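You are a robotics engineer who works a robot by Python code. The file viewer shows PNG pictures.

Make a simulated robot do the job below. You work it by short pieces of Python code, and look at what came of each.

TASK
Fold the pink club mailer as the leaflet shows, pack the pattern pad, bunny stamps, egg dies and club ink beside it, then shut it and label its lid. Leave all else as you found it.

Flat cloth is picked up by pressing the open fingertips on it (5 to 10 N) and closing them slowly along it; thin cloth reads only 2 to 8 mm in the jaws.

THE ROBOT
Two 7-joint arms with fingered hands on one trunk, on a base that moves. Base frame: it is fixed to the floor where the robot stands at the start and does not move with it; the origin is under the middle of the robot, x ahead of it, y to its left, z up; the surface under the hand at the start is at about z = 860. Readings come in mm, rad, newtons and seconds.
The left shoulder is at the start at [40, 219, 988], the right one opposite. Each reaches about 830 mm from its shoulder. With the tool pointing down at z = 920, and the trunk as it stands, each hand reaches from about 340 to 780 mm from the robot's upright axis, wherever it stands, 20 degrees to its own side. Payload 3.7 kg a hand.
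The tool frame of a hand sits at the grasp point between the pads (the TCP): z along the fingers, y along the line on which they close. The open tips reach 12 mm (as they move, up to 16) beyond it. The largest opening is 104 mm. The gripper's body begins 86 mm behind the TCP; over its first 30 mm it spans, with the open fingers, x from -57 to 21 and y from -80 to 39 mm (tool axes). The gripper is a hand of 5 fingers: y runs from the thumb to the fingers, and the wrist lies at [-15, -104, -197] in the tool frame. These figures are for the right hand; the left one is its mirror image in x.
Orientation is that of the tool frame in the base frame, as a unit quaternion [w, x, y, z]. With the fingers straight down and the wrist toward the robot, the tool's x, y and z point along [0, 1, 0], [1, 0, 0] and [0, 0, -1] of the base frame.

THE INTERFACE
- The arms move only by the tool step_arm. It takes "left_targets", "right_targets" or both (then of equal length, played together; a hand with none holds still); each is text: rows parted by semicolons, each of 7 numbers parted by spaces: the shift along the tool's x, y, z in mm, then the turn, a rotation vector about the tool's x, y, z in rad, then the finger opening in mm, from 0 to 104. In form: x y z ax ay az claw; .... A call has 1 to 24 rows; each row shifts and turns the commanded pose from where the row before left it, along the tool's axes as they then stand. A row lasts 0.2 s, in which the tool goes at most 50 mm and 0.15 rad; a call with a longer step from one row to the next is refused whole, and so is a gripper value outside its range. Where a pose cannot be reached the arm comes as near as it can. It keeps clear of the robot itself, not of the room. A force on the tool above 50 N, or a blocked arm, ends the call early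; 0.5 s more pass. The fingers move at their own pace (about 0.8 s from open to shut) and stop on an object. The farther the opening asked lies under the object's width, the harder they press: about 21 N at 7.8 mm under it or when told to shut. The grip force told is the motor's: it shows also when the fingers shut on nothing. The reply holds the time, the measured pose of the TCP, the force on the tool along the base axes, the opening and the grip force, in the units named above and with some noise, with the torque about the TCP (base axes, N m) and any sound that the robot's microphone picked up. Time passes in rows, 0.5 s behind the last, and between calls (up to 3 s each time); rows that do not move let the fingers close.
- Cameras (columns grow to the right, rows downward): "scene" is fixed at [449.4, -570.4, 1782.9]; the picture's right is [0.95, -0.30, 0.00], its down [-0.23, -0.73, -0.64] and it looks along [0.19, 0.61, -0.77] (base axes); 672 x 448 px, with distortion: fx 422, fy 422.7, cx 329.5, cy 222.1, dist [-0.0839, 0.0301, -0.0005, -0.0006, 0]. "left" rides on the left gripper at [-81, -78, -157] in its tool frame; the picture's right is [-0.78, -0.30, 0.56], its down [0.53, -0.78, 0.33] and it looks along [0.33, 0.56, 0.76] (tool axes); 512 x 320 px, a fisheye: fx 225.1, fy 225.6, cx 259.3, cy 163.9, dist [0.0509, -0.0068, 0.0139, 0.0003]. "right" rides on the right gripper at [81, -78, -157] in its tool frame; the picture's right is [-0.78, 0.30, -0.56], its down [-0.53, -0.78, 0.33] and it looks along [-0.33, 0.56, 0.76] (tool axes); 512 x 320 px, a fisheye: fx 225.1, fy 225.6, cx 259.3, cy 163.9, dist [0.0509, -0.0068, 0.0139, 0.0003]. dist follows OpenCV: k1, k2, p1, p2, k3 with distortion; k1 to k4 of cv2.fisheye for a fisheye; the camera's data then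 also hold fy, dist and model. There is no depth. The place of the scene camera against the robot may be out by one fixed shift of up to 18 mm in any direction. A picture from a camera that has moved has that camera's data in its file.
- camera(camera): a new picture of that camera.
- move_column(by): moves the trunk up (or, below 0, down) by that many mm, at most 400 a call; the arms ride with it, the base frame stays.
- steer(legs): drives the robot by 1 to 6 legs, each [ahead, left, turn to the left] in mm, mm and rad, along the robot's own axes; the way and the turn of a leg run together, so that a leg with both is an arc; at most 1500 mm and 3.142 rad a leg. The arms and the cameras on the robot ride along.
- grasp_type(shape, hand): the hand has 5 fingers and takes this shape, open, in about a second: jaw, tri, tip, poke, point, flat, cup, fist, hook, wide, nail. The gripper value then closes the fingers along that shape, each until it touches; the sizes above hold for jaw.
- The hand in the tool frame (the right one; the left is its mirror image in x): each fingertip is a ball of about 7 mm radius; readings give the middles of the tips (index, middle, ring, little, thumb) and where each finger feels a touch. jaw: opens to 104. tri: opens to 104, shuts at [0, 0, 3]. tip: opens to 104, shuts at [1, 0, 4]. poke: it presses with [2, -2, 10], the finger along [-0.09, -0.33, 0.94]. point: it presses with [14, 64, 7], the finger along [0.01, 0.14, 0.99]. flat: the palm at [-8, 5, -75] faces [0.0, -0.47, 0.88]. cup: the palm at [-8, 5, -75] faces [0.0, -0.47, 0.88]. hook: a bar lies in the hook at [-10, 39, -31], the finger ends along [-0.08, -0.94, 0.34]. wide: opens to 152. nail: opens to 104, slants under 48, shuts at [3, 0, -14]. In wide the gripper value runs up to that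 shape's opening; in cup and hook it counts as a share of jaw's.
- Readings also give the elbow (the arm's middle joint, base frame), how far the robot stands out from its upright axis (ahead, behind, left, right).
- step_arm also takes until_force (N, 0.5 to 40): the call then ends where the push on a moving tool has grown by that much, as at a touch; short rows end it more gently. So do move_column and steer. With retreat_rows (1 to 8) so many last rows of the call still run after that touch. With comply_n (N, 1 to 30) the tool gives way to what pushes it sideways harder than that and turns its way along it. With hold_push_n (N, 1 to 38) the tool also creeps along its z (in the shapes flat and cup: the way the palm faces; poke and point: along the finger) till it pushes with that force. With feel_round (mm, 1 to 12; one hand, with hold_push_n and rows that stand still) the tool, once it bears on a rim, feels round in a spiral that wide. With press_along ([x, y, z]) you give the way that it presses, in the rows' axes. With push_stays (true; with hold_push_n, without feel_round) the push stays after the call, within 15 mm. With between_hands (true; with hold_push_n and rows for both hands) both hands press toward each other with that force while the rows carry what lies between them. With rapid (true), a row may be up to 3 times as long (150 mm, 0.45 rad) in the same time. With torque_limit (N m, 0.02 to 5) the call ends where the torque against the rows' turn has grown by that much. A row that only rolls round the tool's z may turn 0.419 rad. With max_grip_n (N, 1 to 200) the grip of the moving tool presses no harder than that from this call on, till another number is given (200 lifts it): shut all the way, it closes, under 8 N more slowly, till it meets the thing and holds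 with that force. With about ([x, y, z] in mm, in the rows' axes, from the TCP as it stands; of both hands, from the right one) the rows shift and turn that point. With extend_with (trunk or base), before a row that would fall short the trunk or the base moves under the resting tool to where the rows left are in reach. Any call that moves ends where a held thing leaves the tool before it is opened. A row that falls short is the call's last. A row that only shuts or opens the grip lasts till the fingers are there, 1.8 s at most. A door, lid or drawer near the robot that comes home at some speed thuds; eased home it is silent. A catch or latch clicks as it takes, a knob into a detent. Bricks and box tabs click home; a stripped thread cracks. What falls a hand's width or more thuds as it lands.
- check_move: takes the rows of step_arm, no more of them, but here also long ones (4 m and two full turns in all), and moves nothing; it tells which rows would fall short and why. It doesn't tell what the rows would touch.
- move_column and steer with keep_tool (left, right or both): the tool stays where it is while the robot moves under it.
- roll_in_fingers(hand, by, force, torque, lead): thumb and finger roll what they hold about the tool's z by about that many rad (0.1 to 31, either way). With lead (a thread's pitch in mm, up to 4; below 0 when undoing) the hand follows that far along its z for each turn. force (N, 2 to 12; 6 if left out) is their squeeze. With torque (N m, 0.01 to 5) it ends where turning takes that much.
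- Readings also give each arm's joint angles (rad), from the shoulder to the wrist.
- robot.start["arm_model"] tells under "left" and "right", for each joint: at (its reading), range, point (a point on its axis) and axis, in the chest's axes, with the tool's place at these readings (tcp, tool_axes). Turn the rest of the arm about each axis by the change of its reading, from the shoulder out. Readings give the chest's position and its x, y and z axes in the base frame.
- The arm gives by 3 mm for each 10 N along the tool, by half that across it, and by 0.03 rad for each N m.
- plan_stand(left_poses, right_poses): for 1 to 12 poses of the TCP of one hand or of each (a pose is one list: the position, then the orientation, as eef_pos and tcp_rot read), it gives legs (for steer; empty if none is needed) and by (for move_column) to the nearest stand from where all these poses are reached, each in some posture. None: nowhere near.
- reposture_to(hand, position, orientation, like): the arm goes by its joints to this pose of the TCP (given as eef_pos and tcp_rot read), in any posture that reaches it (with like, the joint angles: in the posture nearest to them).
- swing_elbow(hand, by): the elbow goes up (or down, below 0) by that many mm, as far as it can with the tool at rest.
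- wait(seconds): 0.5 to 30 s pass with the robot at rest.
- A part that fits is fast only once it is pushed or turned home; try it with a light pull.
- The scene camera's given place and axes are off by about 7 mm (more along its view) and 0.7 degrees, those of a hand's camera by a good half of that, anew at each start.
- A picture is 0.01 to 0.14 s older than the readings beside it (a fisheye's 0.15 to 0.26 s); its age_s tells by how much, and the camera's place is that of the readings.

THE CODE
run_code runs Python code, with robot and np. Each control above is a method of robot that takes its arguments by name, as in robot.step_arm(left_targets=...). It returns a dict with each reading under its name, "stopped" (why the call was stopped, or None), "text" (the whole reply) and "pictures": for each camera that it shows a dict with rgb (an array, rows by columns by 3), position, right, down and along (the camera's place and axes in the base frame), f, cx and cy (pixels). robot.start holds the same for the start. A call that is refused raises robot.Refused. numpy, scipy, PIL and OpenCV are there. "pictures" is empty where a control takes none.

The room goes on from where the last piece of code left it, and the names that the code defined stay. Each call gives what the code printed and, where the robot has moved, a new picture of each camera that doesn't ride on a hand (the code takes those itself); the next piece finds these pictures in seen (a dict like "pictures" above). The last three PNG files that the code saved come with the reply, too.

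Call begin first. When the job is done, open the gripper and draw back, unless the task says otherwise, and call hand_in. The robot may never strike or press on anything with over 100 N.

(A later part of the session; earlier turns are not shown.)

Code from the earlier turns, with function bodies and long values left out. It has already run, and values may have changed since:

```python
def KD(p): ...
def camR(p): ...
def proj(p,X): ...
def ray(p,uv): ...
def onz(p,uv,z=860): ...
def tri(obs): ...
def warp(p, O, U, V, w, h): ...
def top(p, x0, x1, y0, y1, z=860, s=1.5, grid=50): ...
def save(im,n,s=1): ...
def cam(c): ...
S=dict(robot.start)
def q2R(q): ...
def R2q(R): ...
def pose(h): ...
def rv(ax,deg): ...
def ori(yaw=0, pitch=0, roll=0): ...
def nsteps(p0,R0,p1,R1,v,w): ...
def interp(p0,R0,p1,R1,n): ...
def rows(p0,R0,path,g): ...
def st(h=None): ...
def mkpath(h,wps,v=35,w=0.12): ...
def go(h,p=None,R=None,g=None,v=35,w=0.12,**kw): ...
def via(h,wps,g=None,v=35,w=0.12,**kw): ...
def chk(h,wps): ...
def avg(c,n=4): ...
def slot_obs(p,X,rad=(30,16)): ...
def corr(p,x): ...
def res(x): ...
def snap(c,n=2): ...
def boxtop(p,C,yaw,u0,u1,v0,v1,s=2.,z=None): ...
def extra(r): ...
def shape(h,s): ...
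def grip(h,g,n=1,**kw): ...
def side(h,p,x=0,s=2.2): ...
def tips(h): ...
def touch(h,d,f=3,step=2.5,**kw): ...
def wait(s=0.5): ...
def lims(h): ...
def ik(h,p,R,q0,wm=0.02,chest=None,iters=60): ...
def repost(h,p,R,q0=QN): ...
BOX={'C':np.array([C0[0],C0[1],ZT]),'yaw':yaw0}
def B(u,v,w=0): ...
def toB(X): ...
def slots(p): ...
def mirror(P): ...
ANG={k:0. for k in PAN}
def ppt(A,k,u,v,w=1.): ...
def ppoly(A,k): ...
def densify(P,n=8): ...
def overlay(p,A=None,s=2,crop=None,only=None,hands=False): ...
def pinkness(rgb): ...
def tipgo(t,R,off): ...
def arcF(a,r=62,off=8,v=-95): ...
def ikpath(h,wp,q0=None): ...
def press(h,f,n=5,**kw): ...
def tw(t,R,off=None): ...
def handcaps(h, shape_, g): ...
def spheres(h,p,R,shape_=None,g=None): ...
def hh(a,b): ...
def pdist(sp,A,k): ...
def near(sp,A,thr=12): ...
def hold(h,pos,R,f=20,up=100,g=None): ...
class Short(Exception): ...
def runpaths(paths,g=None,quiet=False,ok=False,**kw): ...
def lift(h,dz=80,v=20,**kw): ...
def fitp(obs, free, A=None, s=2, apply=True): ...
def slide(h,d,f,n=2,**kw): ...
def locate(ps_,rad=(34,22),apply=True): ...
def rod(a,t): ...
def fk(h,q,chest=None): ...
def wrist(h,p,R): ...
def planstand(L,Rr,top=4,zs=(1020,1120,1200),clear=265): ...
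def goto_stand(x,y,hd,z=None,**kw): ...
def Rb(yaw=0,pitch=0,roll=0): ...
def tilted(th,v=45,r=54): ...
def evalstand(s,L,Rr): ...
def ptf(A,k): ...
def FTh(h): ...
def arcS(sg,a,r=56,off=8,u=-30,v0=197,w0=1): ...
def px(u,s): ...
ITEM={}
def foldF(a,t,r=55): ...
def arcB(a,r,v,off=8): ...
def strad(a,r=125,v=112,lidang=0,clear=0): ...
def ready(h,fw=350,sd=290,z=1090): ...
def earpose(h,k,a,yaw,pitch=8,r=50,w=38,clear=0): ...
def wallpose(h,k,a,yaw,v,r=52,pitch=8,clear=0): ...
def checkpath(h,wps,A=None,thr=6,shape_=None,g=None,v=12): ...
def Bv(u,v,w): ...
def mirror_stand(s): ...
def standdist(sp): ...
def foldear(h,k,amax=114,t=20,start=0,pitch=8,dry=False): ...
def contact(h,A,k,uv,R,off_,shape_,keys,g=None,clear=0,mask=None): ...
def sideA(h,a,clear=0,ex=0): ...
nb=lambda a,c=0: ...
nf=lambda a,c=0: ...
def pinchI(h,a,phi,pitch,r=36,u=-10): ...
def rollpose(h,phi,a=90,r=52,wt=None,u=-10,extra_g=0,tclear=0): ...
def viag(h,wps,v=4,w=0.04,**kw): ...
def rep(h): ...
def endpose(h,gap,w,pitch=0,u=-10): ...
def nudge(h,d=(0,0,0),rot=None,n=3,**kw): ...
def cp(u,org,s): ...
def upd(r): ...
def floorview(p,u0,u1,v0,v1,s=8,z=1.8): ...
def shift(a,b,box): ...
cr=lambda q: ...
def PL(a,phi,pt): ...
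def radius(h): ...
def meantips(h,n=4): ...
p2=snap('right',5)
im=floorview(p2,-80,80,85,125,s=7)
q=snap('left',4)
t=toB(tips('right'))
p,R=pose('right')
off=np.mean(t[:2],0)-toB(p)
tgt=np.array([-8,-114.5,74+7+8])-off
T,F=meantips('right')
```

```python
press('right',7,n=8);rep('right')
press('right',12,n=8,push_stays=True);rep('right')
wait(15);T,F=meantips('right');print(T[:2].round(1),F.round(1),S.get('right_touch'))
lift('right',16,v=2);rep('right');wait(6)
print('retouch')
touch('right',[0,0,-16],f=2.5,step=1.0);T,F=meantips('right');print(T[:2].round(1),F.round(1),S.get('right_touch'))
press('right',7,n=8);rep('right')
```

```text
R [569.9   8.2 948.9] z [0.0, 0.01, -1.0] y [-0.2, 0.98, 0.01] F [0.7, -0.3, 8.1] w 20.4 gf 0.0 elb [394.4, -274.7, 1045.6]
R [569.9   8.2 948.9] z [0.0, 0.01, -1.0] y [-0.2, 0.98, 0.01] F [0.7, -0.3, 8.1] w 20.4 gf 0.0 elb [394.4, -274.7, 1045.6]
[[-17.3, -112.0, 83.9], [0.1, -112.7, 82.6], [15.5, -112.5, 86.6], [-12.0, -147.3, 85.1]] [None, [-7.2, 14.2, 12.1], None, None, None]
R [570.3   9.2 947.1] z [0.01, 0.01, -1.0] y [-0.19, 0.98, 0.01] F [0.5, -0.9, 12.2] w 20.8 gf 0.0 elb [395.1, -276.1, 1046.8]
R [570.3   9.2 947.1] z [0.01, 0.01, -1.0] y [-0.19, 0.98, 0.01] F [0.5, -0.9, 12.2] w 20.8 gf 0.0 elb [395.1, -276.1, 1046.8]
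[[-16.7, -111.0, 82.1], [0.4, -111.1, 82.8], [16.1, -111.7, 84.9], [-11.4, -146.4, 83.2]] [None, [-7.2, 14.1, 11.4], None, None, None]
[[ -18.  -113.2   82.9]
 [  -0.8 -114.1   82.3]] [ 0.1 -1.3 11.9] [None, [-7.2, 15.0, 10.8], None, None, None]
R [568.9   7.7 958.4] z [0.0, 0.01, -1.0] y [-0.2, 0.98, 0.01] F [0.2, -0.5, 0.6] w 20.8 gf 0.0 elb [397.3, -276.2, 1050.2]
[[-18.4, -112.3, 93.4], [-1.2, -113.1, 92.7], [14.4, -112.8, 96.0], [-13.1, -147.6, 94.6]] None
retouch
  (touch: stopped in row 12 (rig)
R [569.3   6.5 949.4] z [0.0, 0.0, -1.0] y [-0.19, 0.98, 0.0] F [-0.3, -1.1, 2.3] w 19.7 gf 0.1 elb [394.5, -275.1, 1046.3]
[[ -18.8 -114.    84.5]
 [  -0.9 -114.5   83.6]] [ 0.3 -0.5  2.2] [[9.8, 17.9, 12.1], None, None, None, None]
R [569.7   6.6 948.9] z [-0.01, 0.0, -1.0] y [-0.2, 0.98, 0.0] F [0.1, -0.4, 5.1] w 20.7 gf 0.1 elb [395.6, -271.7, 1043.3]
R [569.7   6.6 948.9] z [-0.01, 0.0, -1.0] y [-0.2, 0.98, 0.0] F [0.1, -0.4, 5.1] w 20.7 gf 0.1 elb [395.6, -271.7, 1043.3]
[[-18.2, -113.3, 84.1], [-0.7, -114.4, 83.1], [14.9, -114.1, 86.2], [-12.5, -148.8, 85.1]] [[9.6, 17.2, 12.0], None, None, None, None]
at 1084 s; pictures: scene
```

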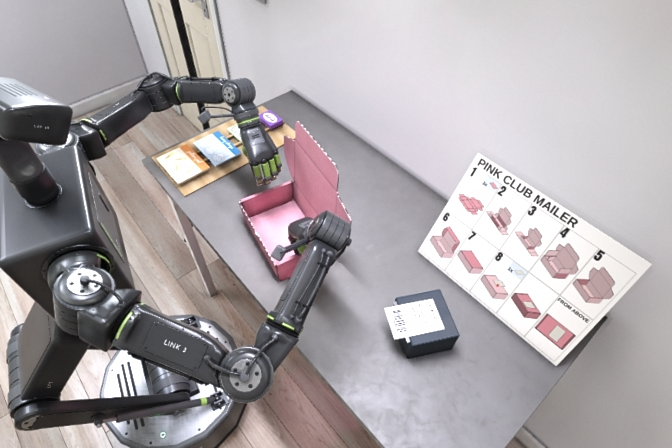

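```python
def topmeas(h,v,u=-8,f=4):
    t=toB(tips(h));p,R=pose(h);off=np.mean(t[:2],0)-toB(p)
    go(h,B(*(np.array([u,v,74+7+9])-off)),Rb(90,0),v=10,quiet=True)
    touch(h,[0,0,-14],f=2.5,step=1.0,quiet=True)
    press(h,f,n=5,push_stays=True)
    T,F=meantips(h,6);print('v',v,T[:2].round(1),F.round(1),S.get(h+'_touch'),'TCP',toB(pose(h)[0]).round(1))
    lift(h,25,v=5)
lift('right',25,v=4)
topmeas('right',-116.5)
go('left',B(-40,270,190),Rb(-70,0),quiet=True)
go('right',B(-8,-131.5,125),Rb(90,0),v=20,quiet=True)
go('right',B(-8,100,125),Rb(90,0),v=25,quiet=True);rep('right')
topmeas('right',117.5)
```

```text
(touch: stopped in row 11 (rig)
R [570.3   5.3 948.8] z [-0.0, 0.0, -1.0] y [-0.2, 0.98, 0.0] F [-0.3, 0.2, 5.5] w 20.0 gf 0.0 elb [399.5, -271.2, 1042.4]
v -116.5 [[ -17.7 -115.6   83.4]
 [  -0.5 -115.8   83.1]] [-0.1 -0.7  4.1] [[9.9, 18.7, 11.6], None, None, None, None] TCP [ -12.  -132.2   87.4]
R [526.7 236.2 985. ] z [0.0, 0.0, -1.0] y [-0.2, 0.98, -0.0] F [-0.6, -1.2, -0.5] w 19.3 gf 0.0 elb [459.1, -112.6, 1065.1]
[[-14.3, 119.6, 119.4], [2.8, 119.3, 119.2], [18.4, 119.7, 122.5], [-8.8, 84.7, 121.3]] None
  (touch: stopped in row 13 (rig)
R [524.9 231.8 945.5] z [0.0, 0.0, -1.0] y [-0.19, 0.98, 0.0] F [-0.2, -1.4, 4.8] w 19.9 gf 0.1 elb [452.9, -125.1, 1042.9]
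v 117.5 [[-18.  116.6  80.6]
 [ -0.7 115.6  80.4]] [-0.1 -1.6  4.5] [[5.7, 21.4, 9.9], [-9.7, 21.3, 10.1], None, None, None] TCP [-10.8 100.2  83.6]
at 1111 s; pictures: scene
```

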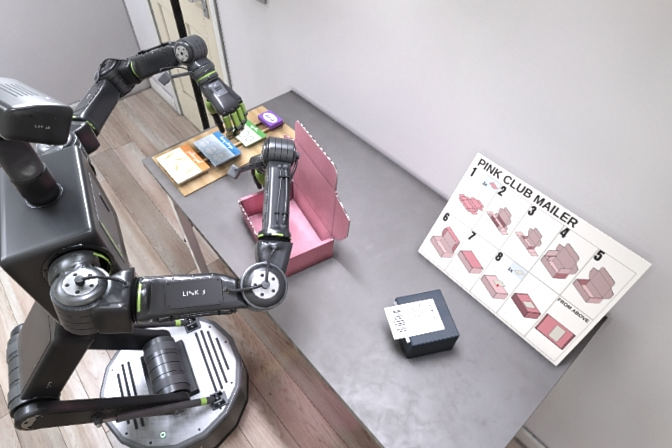

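```python
p=snap('right',3);save(overlay(p,s=3),'r1')
q=snap('left',3);save(overlay(q,s=3),'l1')
sc=snap('scene',3);save(overlay(sc,s=4,crop=(200,110,450,330)),'s1')
print(ANG)
```

```text
{'base': 0.0, 'F': 87, 'B': 85.5, 'FL': 95, 'FR': np.float64(93.16504208434034), 'BL': np.float64(94.23108543105909), 'BR': 92, 'lid': np.float64(1.3747666456284968), 'tuck': 0.0, 'WL': 0.0, 'WR': 0.0, 'OL': 90, 'OR': 90, 'SL': 90, 'SR': 90, 'IL': 90, 'IR': 90, 'tilt': 0}
at 1111 s; pictures: r1.png, l1.png, s1.png
```

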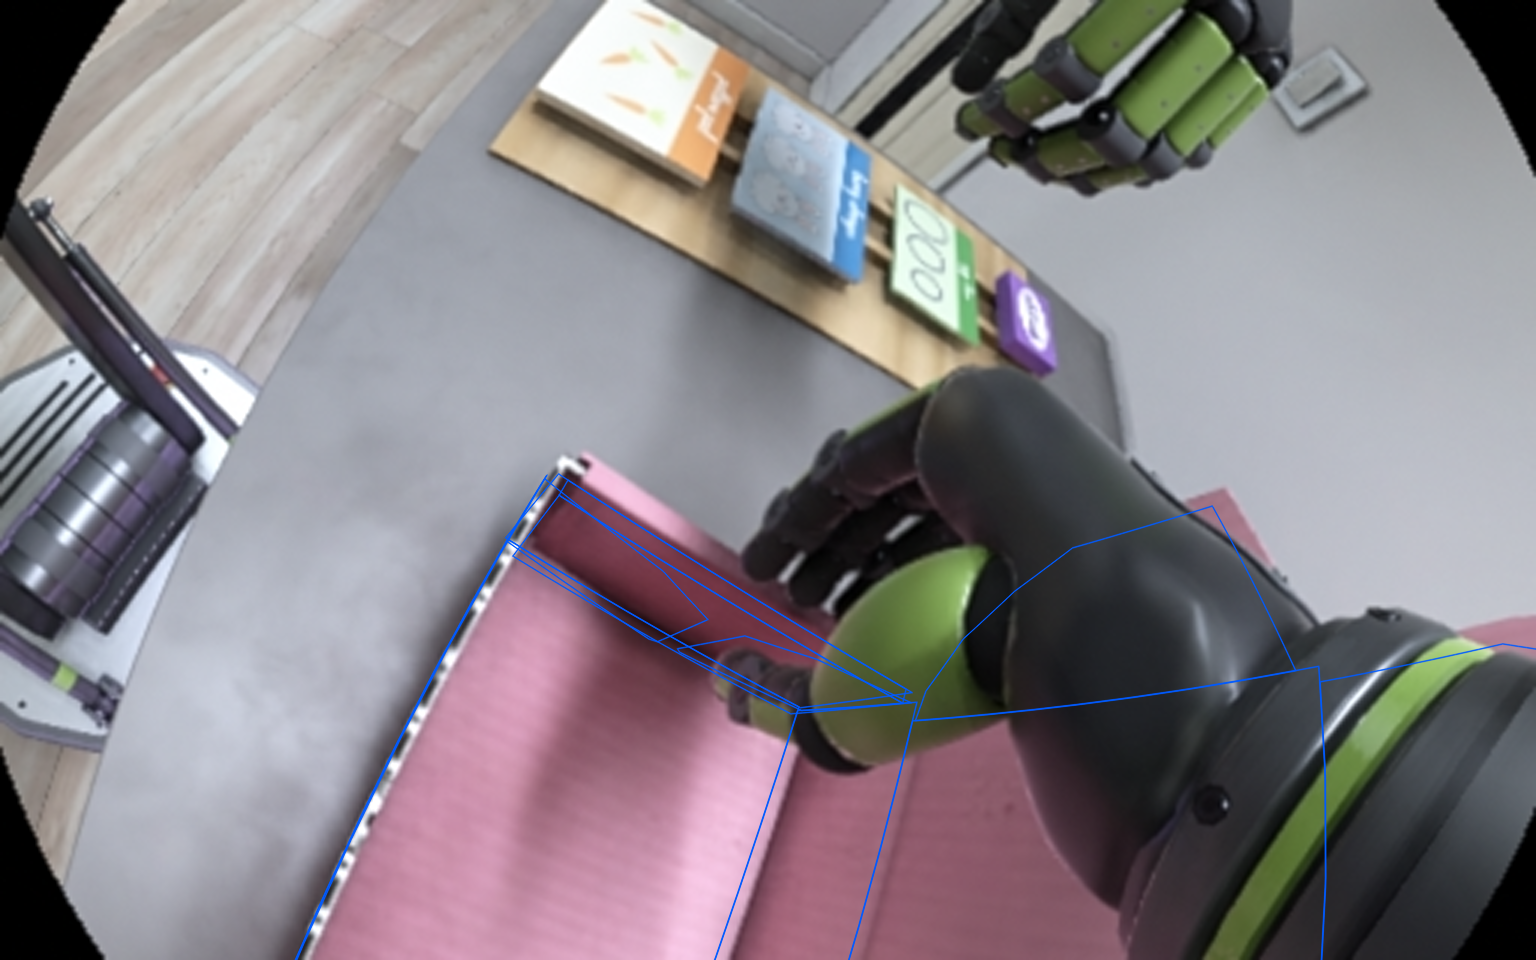

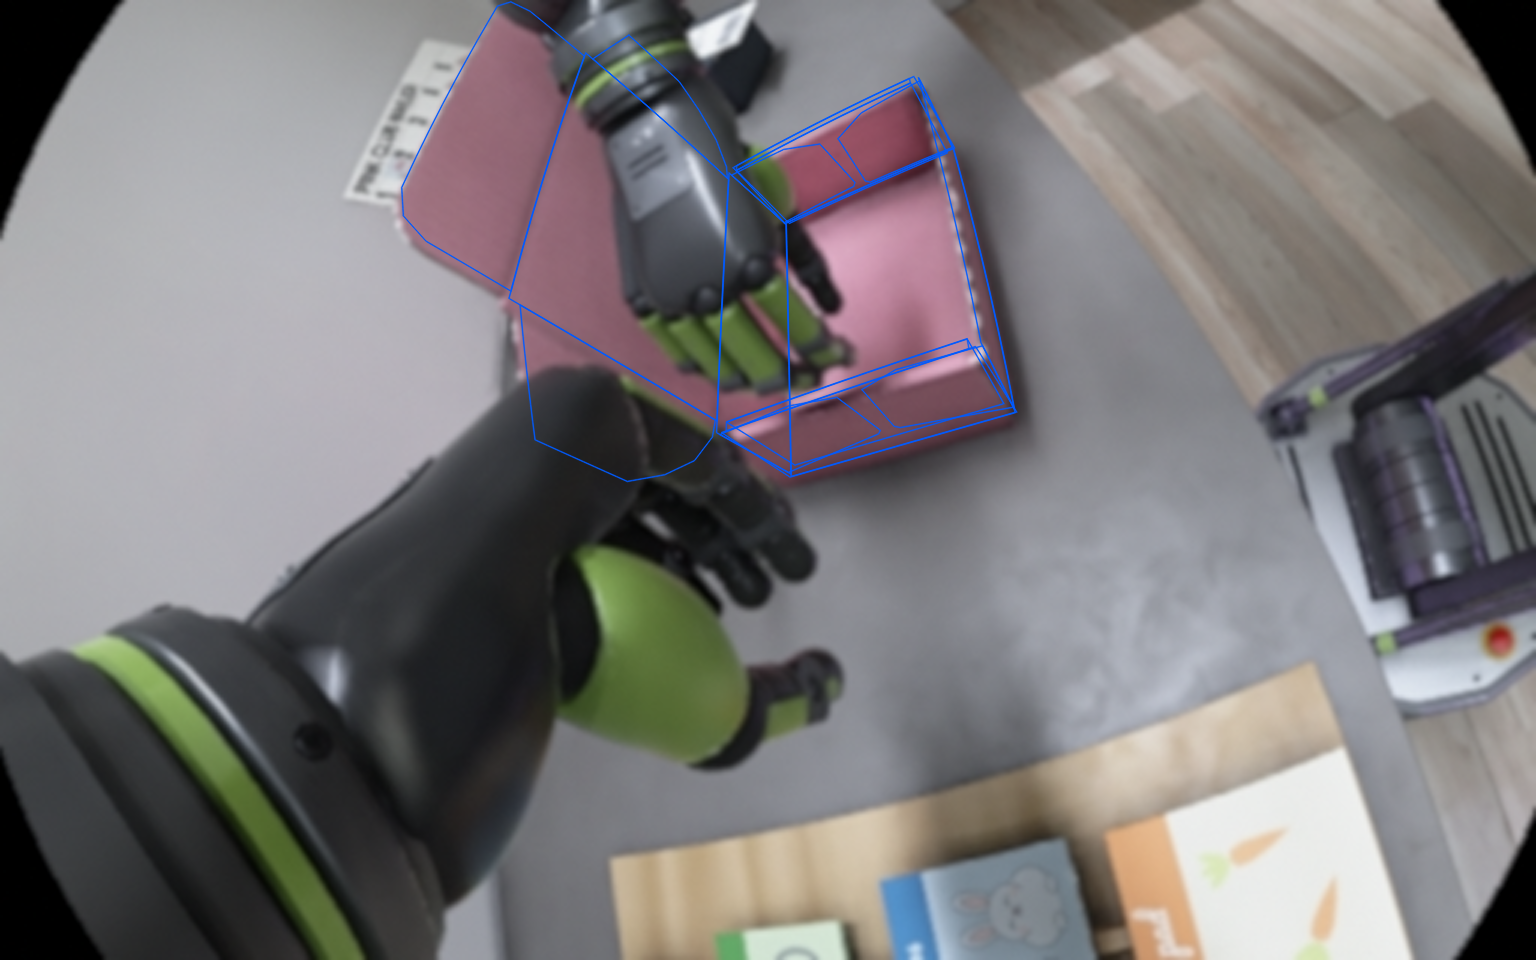

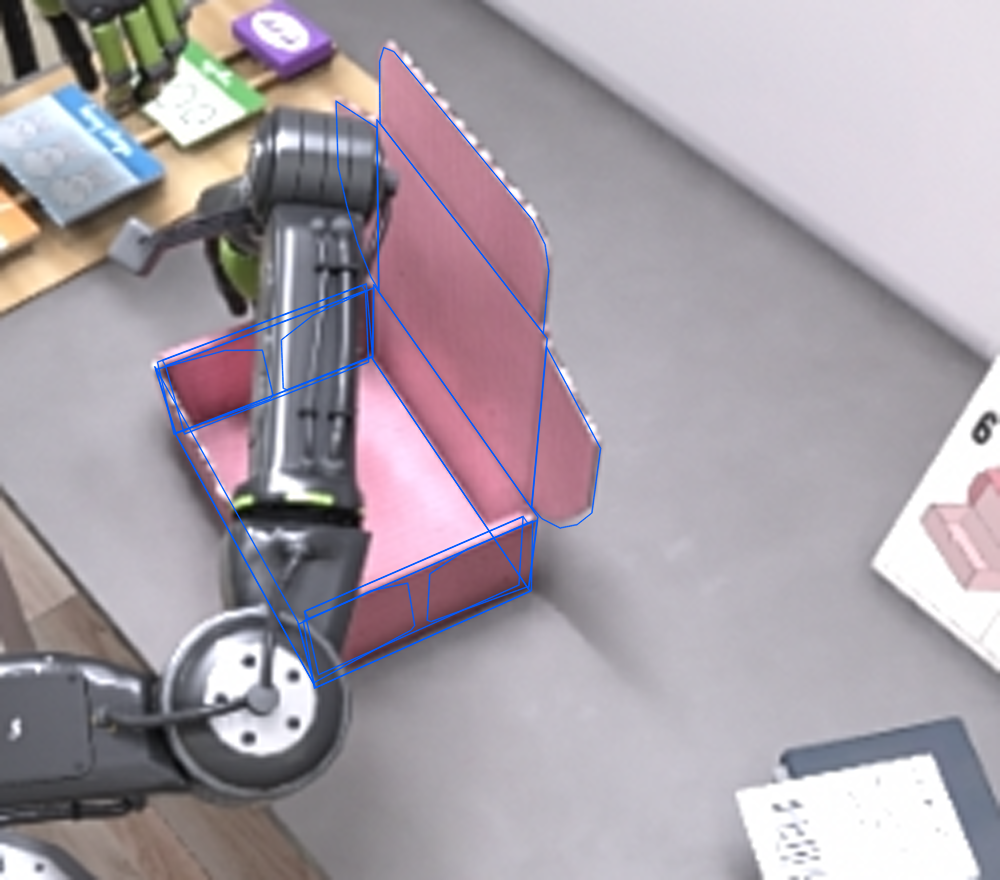

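```python
BOX['C']=B(0,7,0)
topmeas('right',117.0)
```

```text
(touch: stopped in row 10 (rig)
R [523.5 240.1 948.3] z [-0.01, 0.01, -1.0] y [-0.2, 0.98, 0.01] F [-1.0, 0.2, 3.5] w 20.4 gf 0.0 elb [453.3, -116.6, 1042.5]
v 117.0 [[-16.7 117.4  82.9]
 [  0.4 117.6  83.5]] [ 0.2 -0.1  3.6] [[9.5, 18.2, 11.9], [-6.9, 14.8, 12.3], None, None, None] TCP [-10.8 100.3  86.6]
at 1120 s; pictures: scene
```

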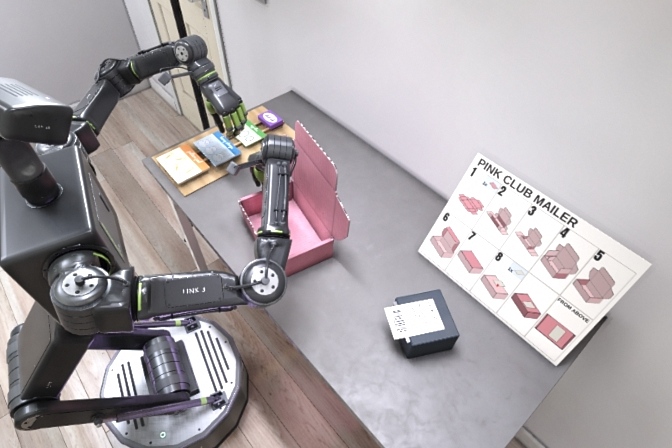

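```python
lift('right',60,v=20)
pR1=snap('right',3);save(pR1['rgb'],'r1',3)
print(ITEM)
st()
```

```text
{'bunnyFR': array([497.4, 500.8, 880.9]), 'bunnyFL': array([441.9, 634.3, 882. ]), 'bunnyNR': array([410.5, 463.1, 880.4]), 'bunnyNL': array([354. , 597.2, 882.4]), 'eggFR': array([594.9, 561.1, 878.6]), 'eggFL': array([546.9, 669.4, 884.7]), 'eggNR': array([517.7, 530. , 887.1]), 'eggNL': array([471.5, 638.5, 882.8]), 'inkFR': array([663. , 612.8, 889.6]), 'inkFL': array([631.7, 682.7, 893.1]), 'inkNR': array([616. , 592.7, 888.5]), 'inkNL': array([586.7, 664.1, 885.4]), 'padFR': array([392.1, 458.3, 887. ]), 'boardFR': array([707.2, 549.1, 862.5])}
L [ 463.3  394.3 1052. ] z [0.0, -0.0, -1.0] y [0.52, -0.85, 0.0] F [-0.2, 0.4, 0.0] w 18.8 gf 0.0 elb [190.0, 629.4, 1130.0]
R [ 522.3  240.  1030.5] z [-0.01, 0.0, -1.0] y [-0.2, 0.98, 0.0] F [0.7, -0.7, -1.0] w 20.6 gf 0.1 elb [463.1, -98.7, 1087.7]
at 1121 s; pictures: scene, r1.png
```

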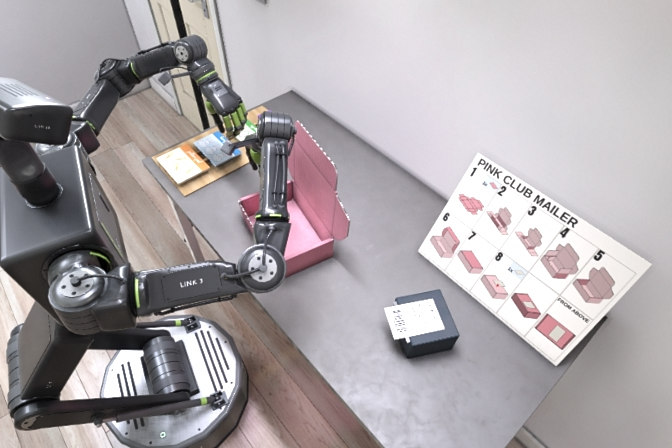

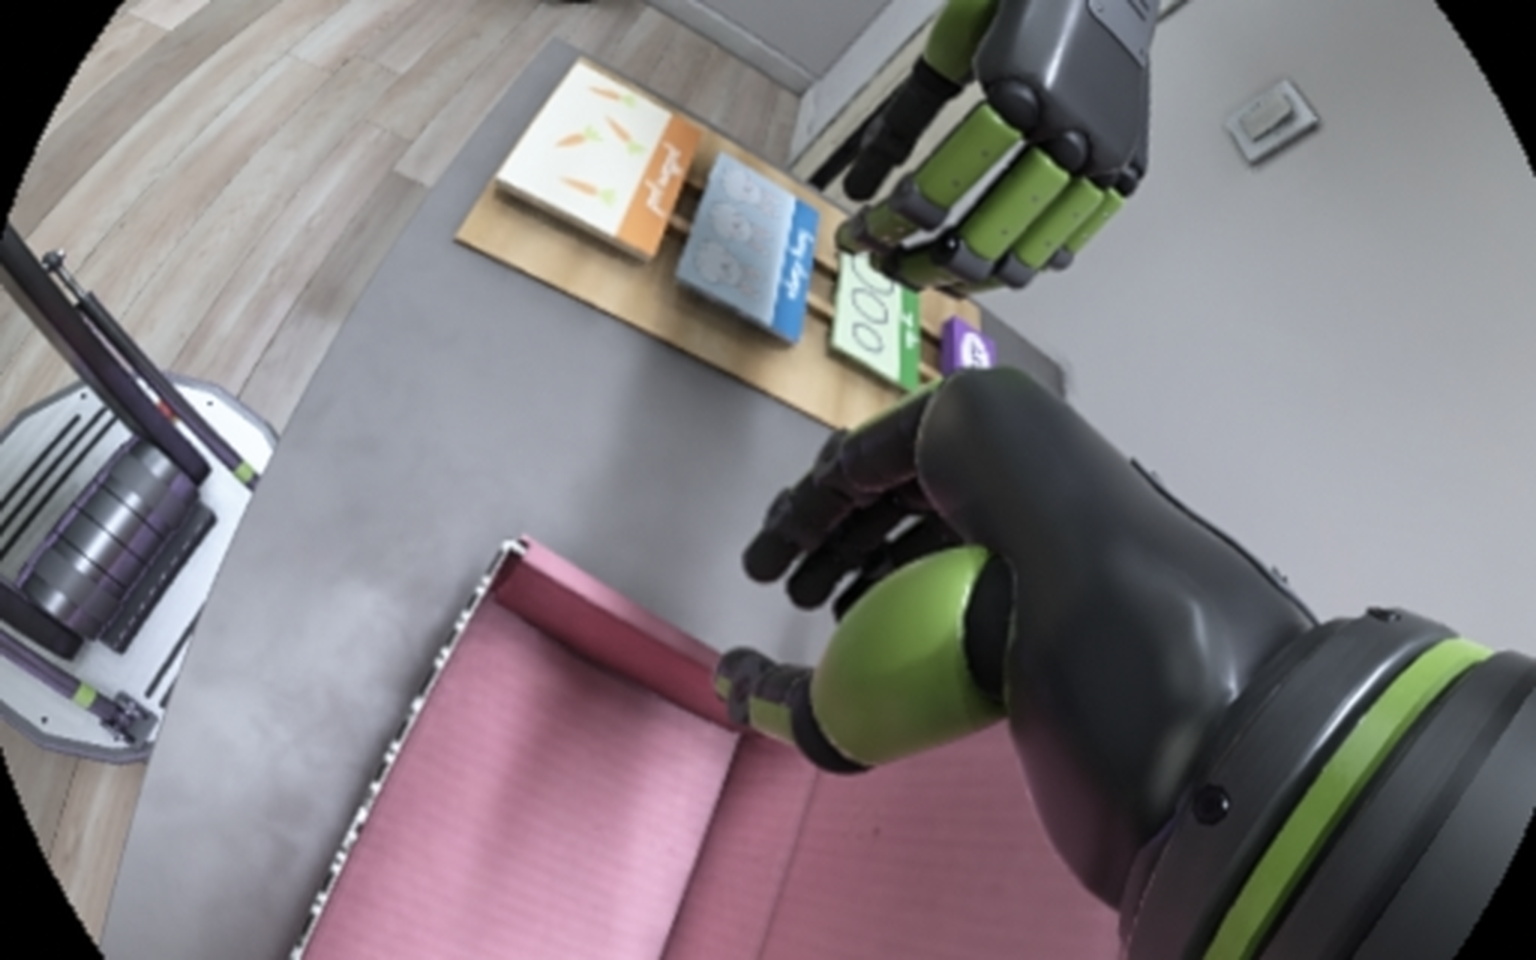

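```python
go('right',B(-90,-120,190),Rb(50,0),quiet=True)
Ri=lambda yaw,pitch=0,roll=0: ori(22.5+yaw,pitch,roll)
go('left',[440,560,1040],Ri(-80),quiet=True);st('left');L1=snap('left',3);save(L1['rgb'],'l1',3)
go('left',[530,620,1010],Ri(-55),quiet=True);st('left');L2=snap('left',3);save(L2['rgb'],'l2',3)
```

```text
L [ 443.1  561.6 1040.5] z [0.0, 0.0, -1.0] y [0.54, -0.84, 0.0] F [-0.3, 0.2, 0.5] w 18.8 gf 0.0 elb [127.8, 649.5, 1122.4]
L [ 526.7  618.1 1009.2] z [-0.0, -0.0, -1.0] y [0.84, -0.54, -0.0] F [-0.9, -0.7, 0.3] w 18.8 gf 0.0 elb [166.8, 639.7, 1120.5]
at 1126 s; pictures: scene, l1.png, l2.png
```

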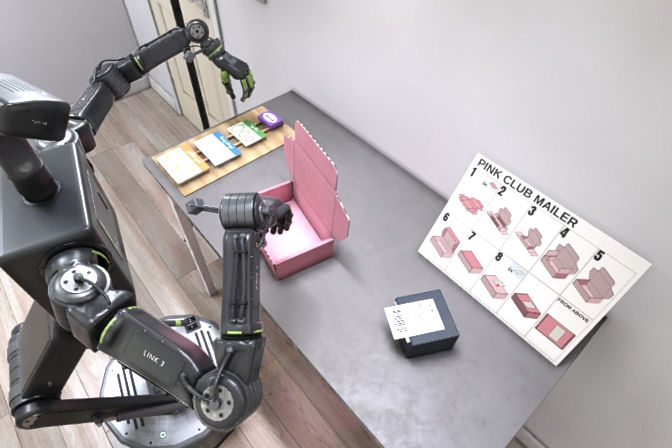

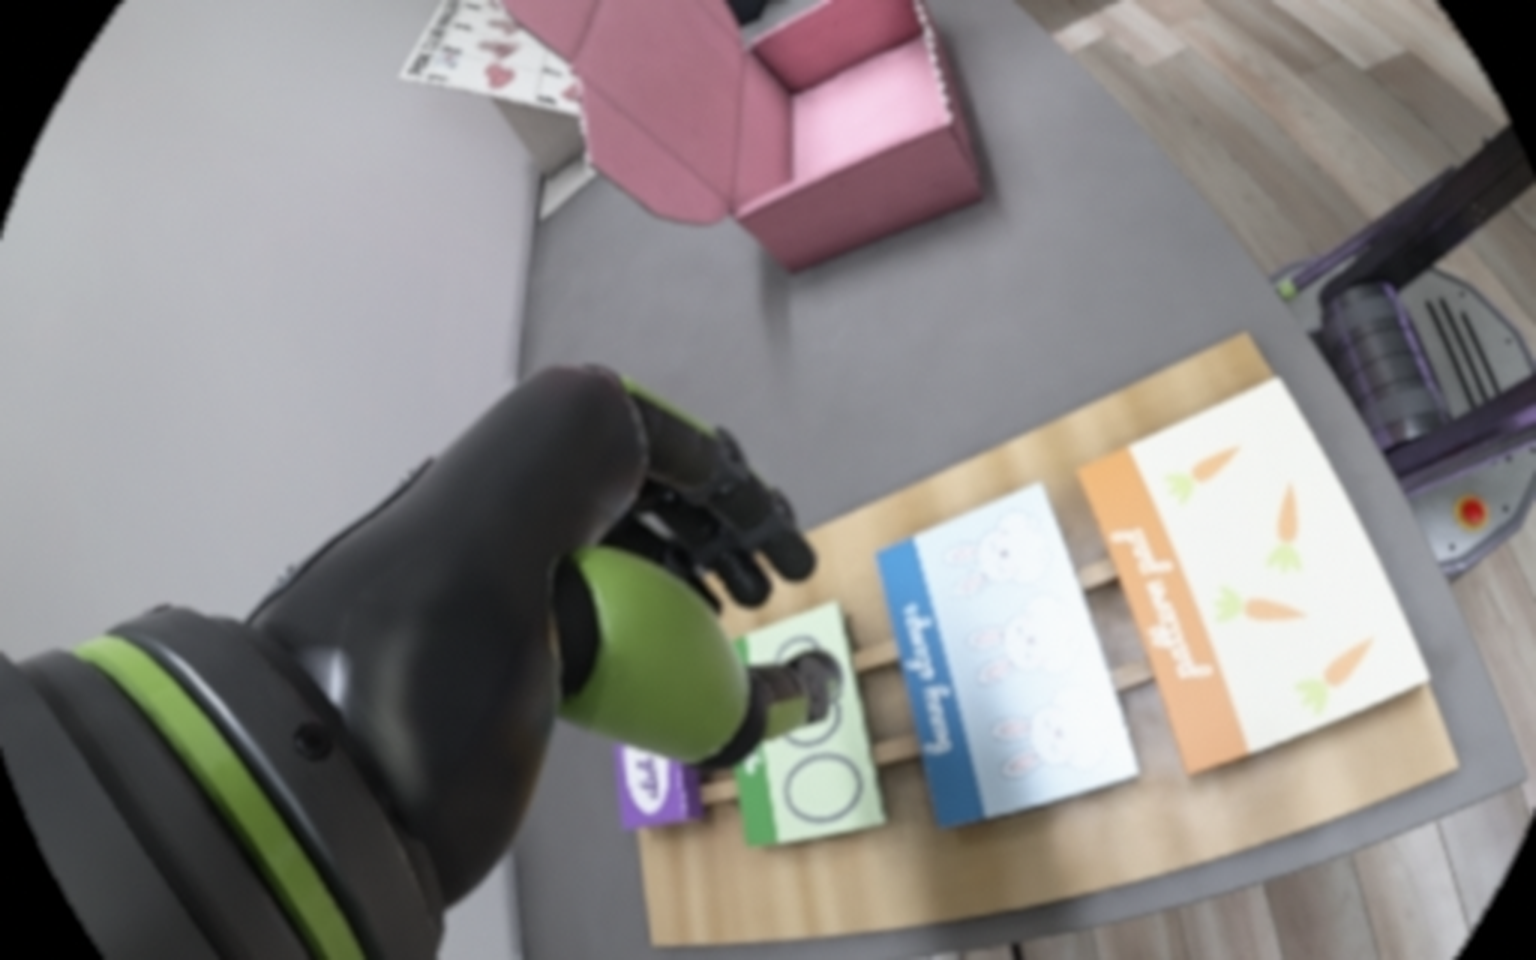

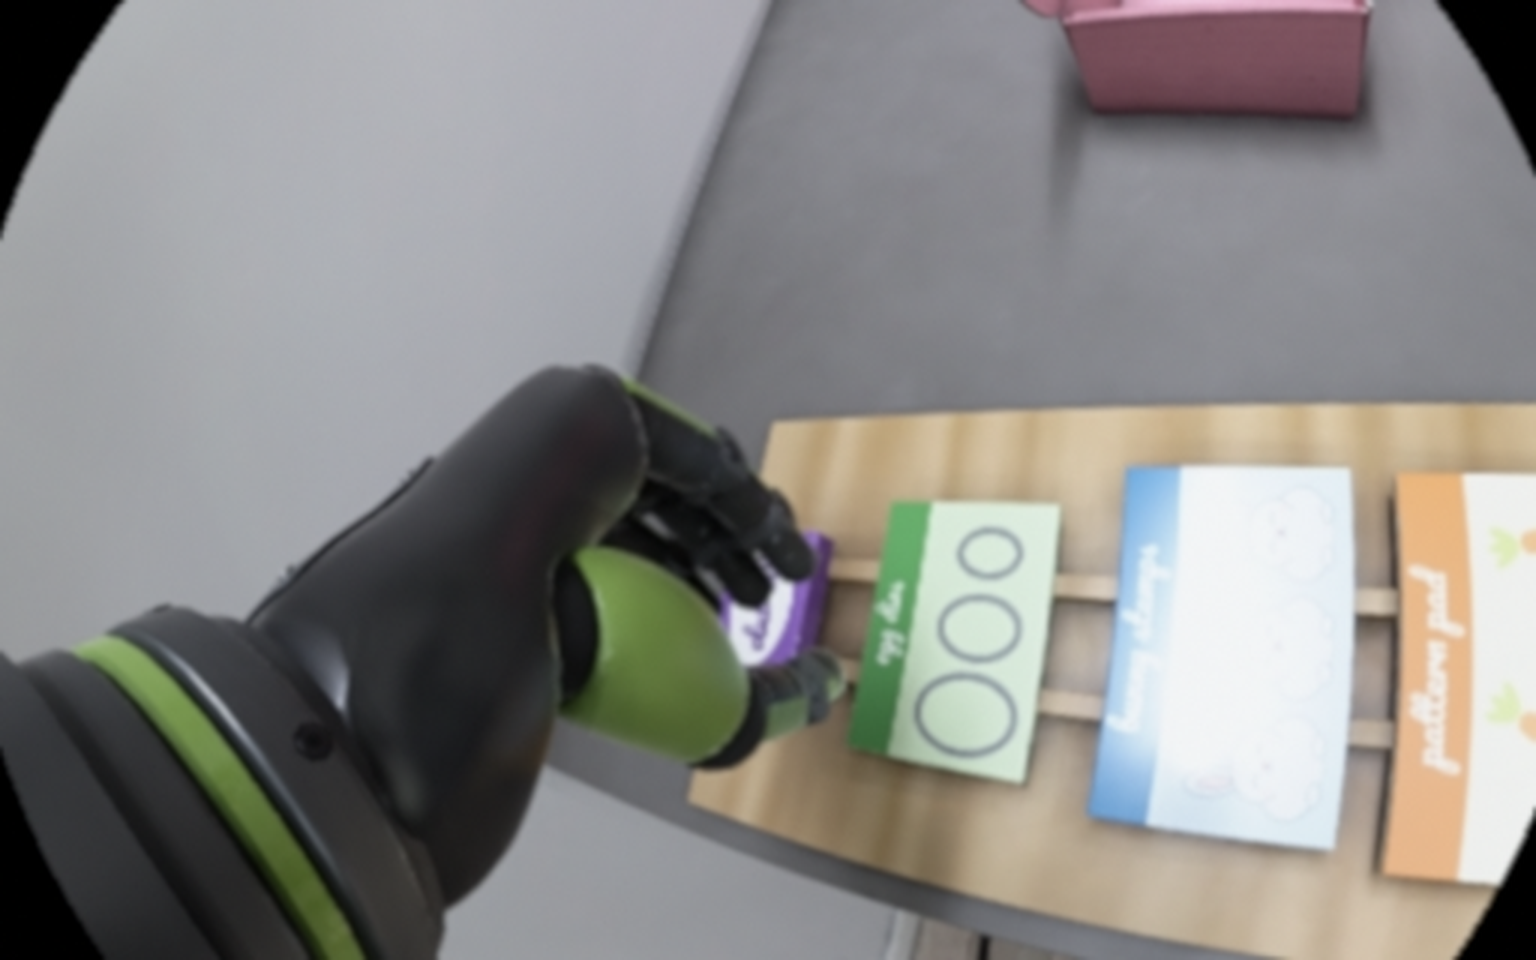

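```python
P3=lambda x,y:(np.array([x,y],float)+0.5)/3-0.5
ob={'padFR':[(L1,(1078,467)),(L2,(1397,475)),(pR1,(653,252))],'padFL':[(L1,(1192,774)),(L2,(1384,875)),(pR1,(702,131))],'padNL':[(L1,(1430,681)),(pR1,(581,58))],'padNR':[(L1,(1280,378)),(pR1,(497,179))],
'bunnyFR':[(L1,(877,553)),(L2,(1127,466)),(pR1,(797,342))],'bunnyFL':[(L1,(942,826)),(L2,(1090,817)),(pR1,(820,209))],'bunnyNL':[(L1,(1138,773)),(L2,(1334,849)),(pR1,(722,153))],'bunnyNR':[(L1,(1041,482)),(L2,(1350,467)),(pR1,(676,277))],
'eggNR':[(L1,(838,601)),(L2,(1060,505)),(pR1,(831,345))],'eggNL':[(L1,(886,821)),(L2,(1025,783))],'eggFL':[(L1,(751,846)),(L2,(851,749))],'eggFR':[(L2,(891,502)),(pR1,(917,391))]}
IT={}
for k,v in ob.items():
    X,e=tri([(p,P3(*uv)) for p,uv in v]);IT[k]=X;print(k,X.round(1),[x.tolist() for x in e])
for n in('pad','bunny','egg'):
    a=[IT[n+k] for k in('NR','FR','FL','NL')]
    print(n,[round(np.linalg.norm(a[i]-a[(i+1)%4]),1) for i in range(4)],np.mean(a,0).round(1),np.degrees(np.arctan2(*(a[1]-a[0]+a[2]-a[3])[1::-1])),np.degrees(np.arctan2(*(a[3]-a[0]+a[2]-a[1])[1::-1]))-90)
```

```text
padFR [390.3 457.7 886.5] [[1.0, 0.6], [0.1, -1.1], [0.6, 0.3]]
padFL [330.9 594.6 882.9] [[0.6, 0.0], [-0.5, -0.5], [0.1, -0.1]]
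padNL [232.2 552.7 885.6] [[0.6, -0.2], [0.3, 0.3]]
padNR [291.5 414.  882.4] [[-0.4, 0.2], [-0.2, -0.2]]
bunnyFR [496.8 499.5 882.3] [[0.8, -0.2], [-0.2, 0.0], [0.6, 0.2]]
bunnyFL [438.6 632.5 884.9] [[1.2, 0.2], [-0.3, -0.7], [0.5, 0.1]]
bunnyNL [353.4 595.8 880.8] [[1.3, -0.2], [-1.8, -1.0], [0.1, -0.4]]
bunnyNR [410.  461.6 881.4] [[0.9, -0.2], [-1.0, -0.3], [0.2, -0.1]]
eggNR [517.1 526.8 879.9] [[1.1, -0.0], [-0.2, -0.2], [0.7, 0.1]]
eggNL [466.6 634.9 890.9] [[-0.0, 0.1], [0.1, -0.1]]
eggFL [536.4 665.  897.3] [[-0.1, 0.2], [0.2, -0.2]]
eggFR [590.9 560.6 883.1] [[0.6, 0.3], [0.4, 0.2]]
pad [np.float64(108.0), np.float64(149.2), np.float64(107.2), np.float64(150.9)] [311.2 504.8 884.4] 23.409403121663978 23.295072447614373
bunny [np.float64(94.7), np.float64(145.2), np.float64(92.9), np.float64(145.7)] [424.7 547.3 882.4] 23.428900898562016 23.237989070005355
egg [np.float64(81.2), np.float64(118.6), np.float64(76.3), np.float64(119.8)] [527.8 596.8 887.8] 23.95755419594705 26.305991486663018
at 1126 s; pictures: none, as the robot has not moved
```

```python
Ri=lambda yaw=0,pitch=0,roll=0: ori(23.4+yaw,pitch,roll)
Lw=[([311,505,880],Ri()),([311,505,1020],Ri()),(B(0,0,160),Rb(0,0)),(B(0,0,12),Rb(0,0)),([425,547,880],Ri()),([528,597,880],Ri())]
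s=planstand(Lw,[],top=6,zs=(1060,1120,1200))
print(S['robot x, y, heading'],S['chest position'])
```

```text
(np.float64(0.21), np.float64(0.49), np.float64(0.94), 110, -70, 20, 1120)
(np.float64(0.17), np.float64(0.45), np.float64(0.96), 140, -70, 20, 1120)
(np.float64(0.17), np.float64(0.44), np.float64(0.91), 20, -30, 10, 1120)
(np.float64(0.16), np.float64(0.46), np.float64(0.98), 50, -70, 10, 1120)
(np.float64(0.15), np.float64(0.47), np.float64(1.06), -40, 10, 10, 1120)
(np.float64(0.15), np.float64(0.47), np.float64(1.05), 50, -30, 20, 1120)
[63.7, 116.0, 0.174] [69.9, 115.7, 1126.8]
at 1126 s; pictures: none, as the robot has not moved
```

```python
evalstand((0,10,12,1120),Lw,[])
go('left',[450,540,1030],Ri(-20),quiet=True)
goto_stand(0,10,12)
ready('right',fw=330,sd=300,z=1090)
shape('left','wide');grip('left',120,3);print(S['left_fingertips'],S['left_gripper_width'])
grip('left',108,3);print(S['left_fingertips'],S['left_gripper_width'])
grip('left',120,3)
go('left',[311,505,960],Ri(),quiet=True);st()
q=snap('left',3);save(q['rgb'],'l1',3)
```

```text
(0, 10, 12, 1120) clear 394 l0.38(q4 2.1) l0.42(q4 2.1) l-1.00(q4 1.6) l-1.00(q4 1.7) l0.33(q4 1.7) l-1.00(q4 1.0)
stand [4.7, 9.0, 0.21] [5.2, 10.0, 1121.7]
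[[-6.0, 66.5, -1.8], [11.2, 67.6, -1.5], [27.0, 68.1, -4.5], [42.8, 64.5, -25.3], [-0.3, -67.1, -2.4]] 120.9
[[-6.3, 60.0, 2.5], [10.4, 61.7, 3.1], [27.5, 61.5, -0.7], [42.9, 58.3, -21.6], [-0.6, -60.4, 0.0]] 107.5
L [309.8 505.3 960.4] z [0.0, -0.0, -1.0] y [0.92, 0.39, 0.0] F [0.1, -0.4, -0.1] w 117.6 gf 0.1 elb [-78.9, 539.9, 1133.0]
R [ 387.3 -215.  1090.5] z [0.0, 0.01, -1.0] y [0.8, 0.6, 0.01] F [-0.3, 0.4, 0.6] w 20.6 gf 0.2 elb [177.4, -504.3, 1132.0]
at 1140 s; pictures: scene, l1.png
```

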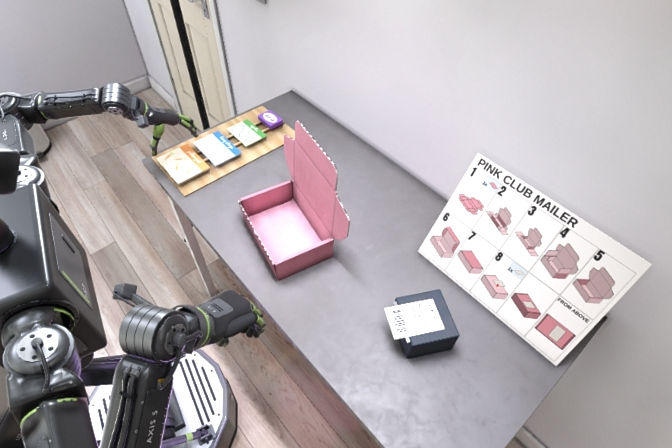

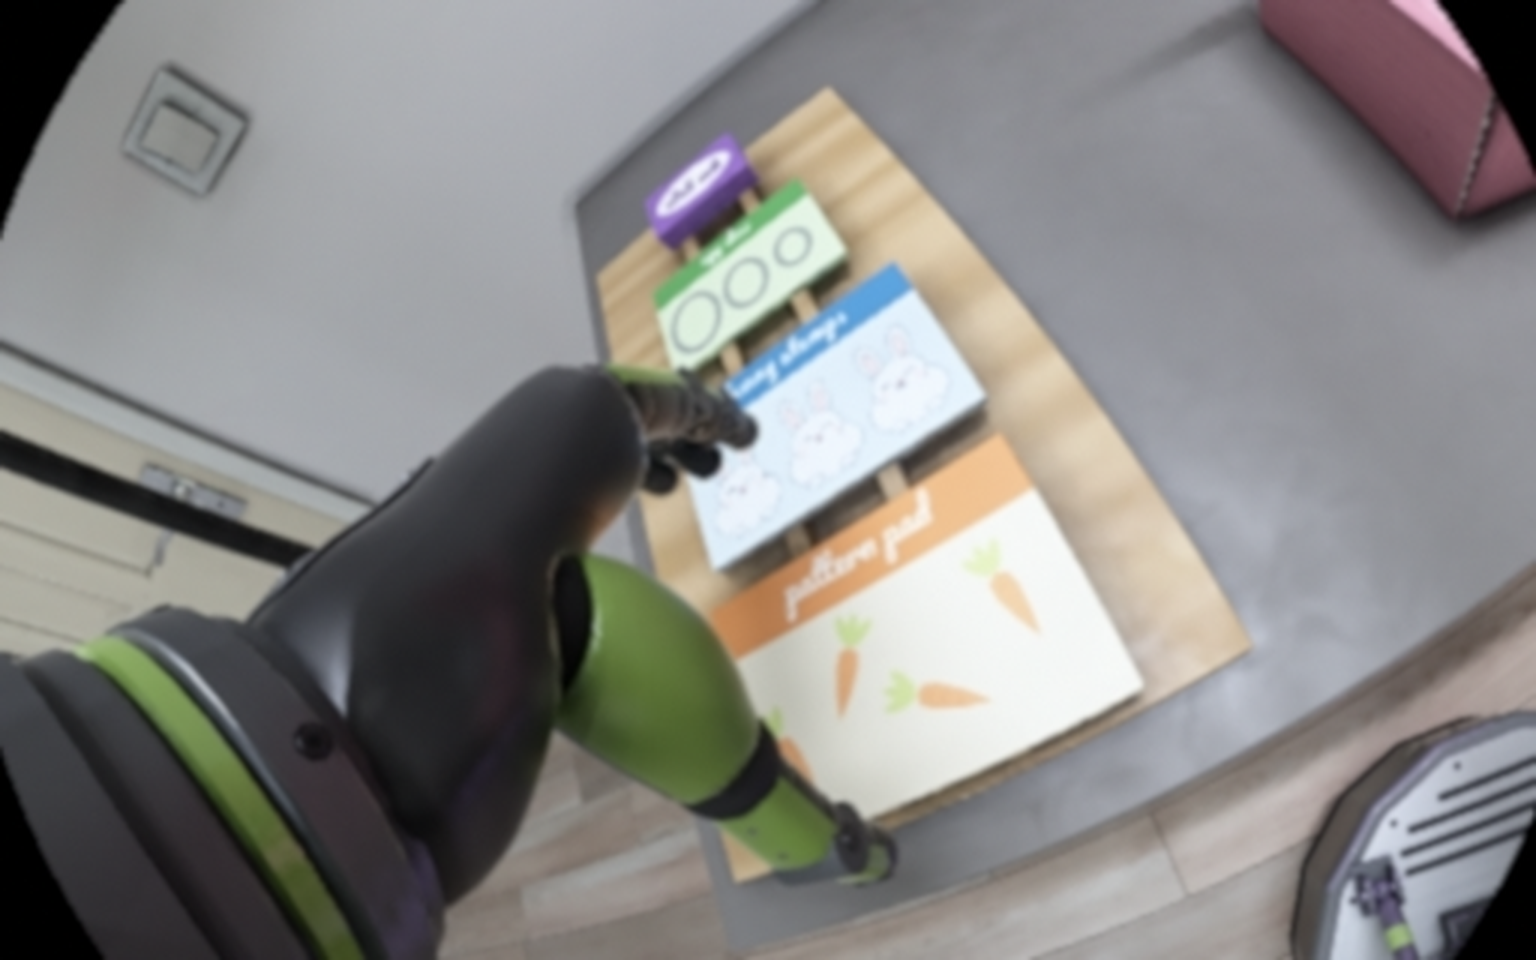

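```python
L3=q
for k,uv in {'padFR':(1000,435),'padNR':(1143,688),'bunnyNR':(987,397),'bunnyFR':(895,263),'bunnyNL':(716,570),'eggNR':(847,250),'eggFR':(800,179),'eggFL':(654,294)}.items(): ob[k].append((L3,uv))
D=rv('z',23.4);toI=lambda X:(np.array(X)-[311,505,0])@D;I_=lambda a,b,z:np.array([311,505,0])+D@[a,b,z]
for k,v in ob.items():
    X,e=tri([(p,P3(*uv)) for p,uv in v]);IT[k]=X;print(k,toI(X).round(1),np.abs(e).max())
for nm,o in {'railR':[(L3,(887,470)),(L2,(1357,601)),(L1,(1086,580))],'railL':[(L3,(793,527)),(L2,(1350,733)),(L1,(1117,682))],'boardNR':[(L3,(1252,648)),(L1,(1246,333)),(pR1,(455,240))]}.items():
    X,e=tri([(p,P3(*uv)) for p,uv in o]);print(nm,toI(X).round(1),np.abs(e).max())
go('left',I_(-3,-2,908),Ri(),v=15,quiet=True);print(toI(tips('left')).round(1))
L4=snap('left',4);save(L4['rgb'],'l1',3)
save(boxtop(L4,np.array([311,505,0.]),23.4,-80,110,-100,60,s=5,z=884),'l2')
```

```text
padFR [ 54.1 -74.8 886.9] 1.2
padFL [ 53.8  74.3 882.9] 0.6
padNL [-53.3  75.1 885.6] 0.6
padNR [-53.5 -75.1 882.7] 1.2
bunnyFR [168.4 -78.6 882.8] 0.7
bunnyFL [167.8  66.3 884.9] 1.2
bunnyNL [ 75.4  66.2 881.9] 1.9
bunnyNR [ 74.  -78.9 882.3] 1.1
eggNR [197.9 -61.7 881.1] 1.0
eggNL [194.4  57.4 890.9] 0.1
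eggFL [279.3  57.3 882.8] 1.3
eggFR [278.9 -60.9 882.6] 0.9
railR [ 72.  -25.3 881. ] 1.3
railL [ 73.3  24.1 881.7] 1.2
boardNR [ -58.3 -115.3  862.2] 0.9
[[ 64.9  -8.2 909.3]
 [ 65.2   8.1 907.9]
 [ 65.9  25.1 913.9]
 [ 62.8  40.6 933.2]
 [-69.   -2.7 910.8]]
at 1141 s; pictures: scene, l1.png, l2.png
```

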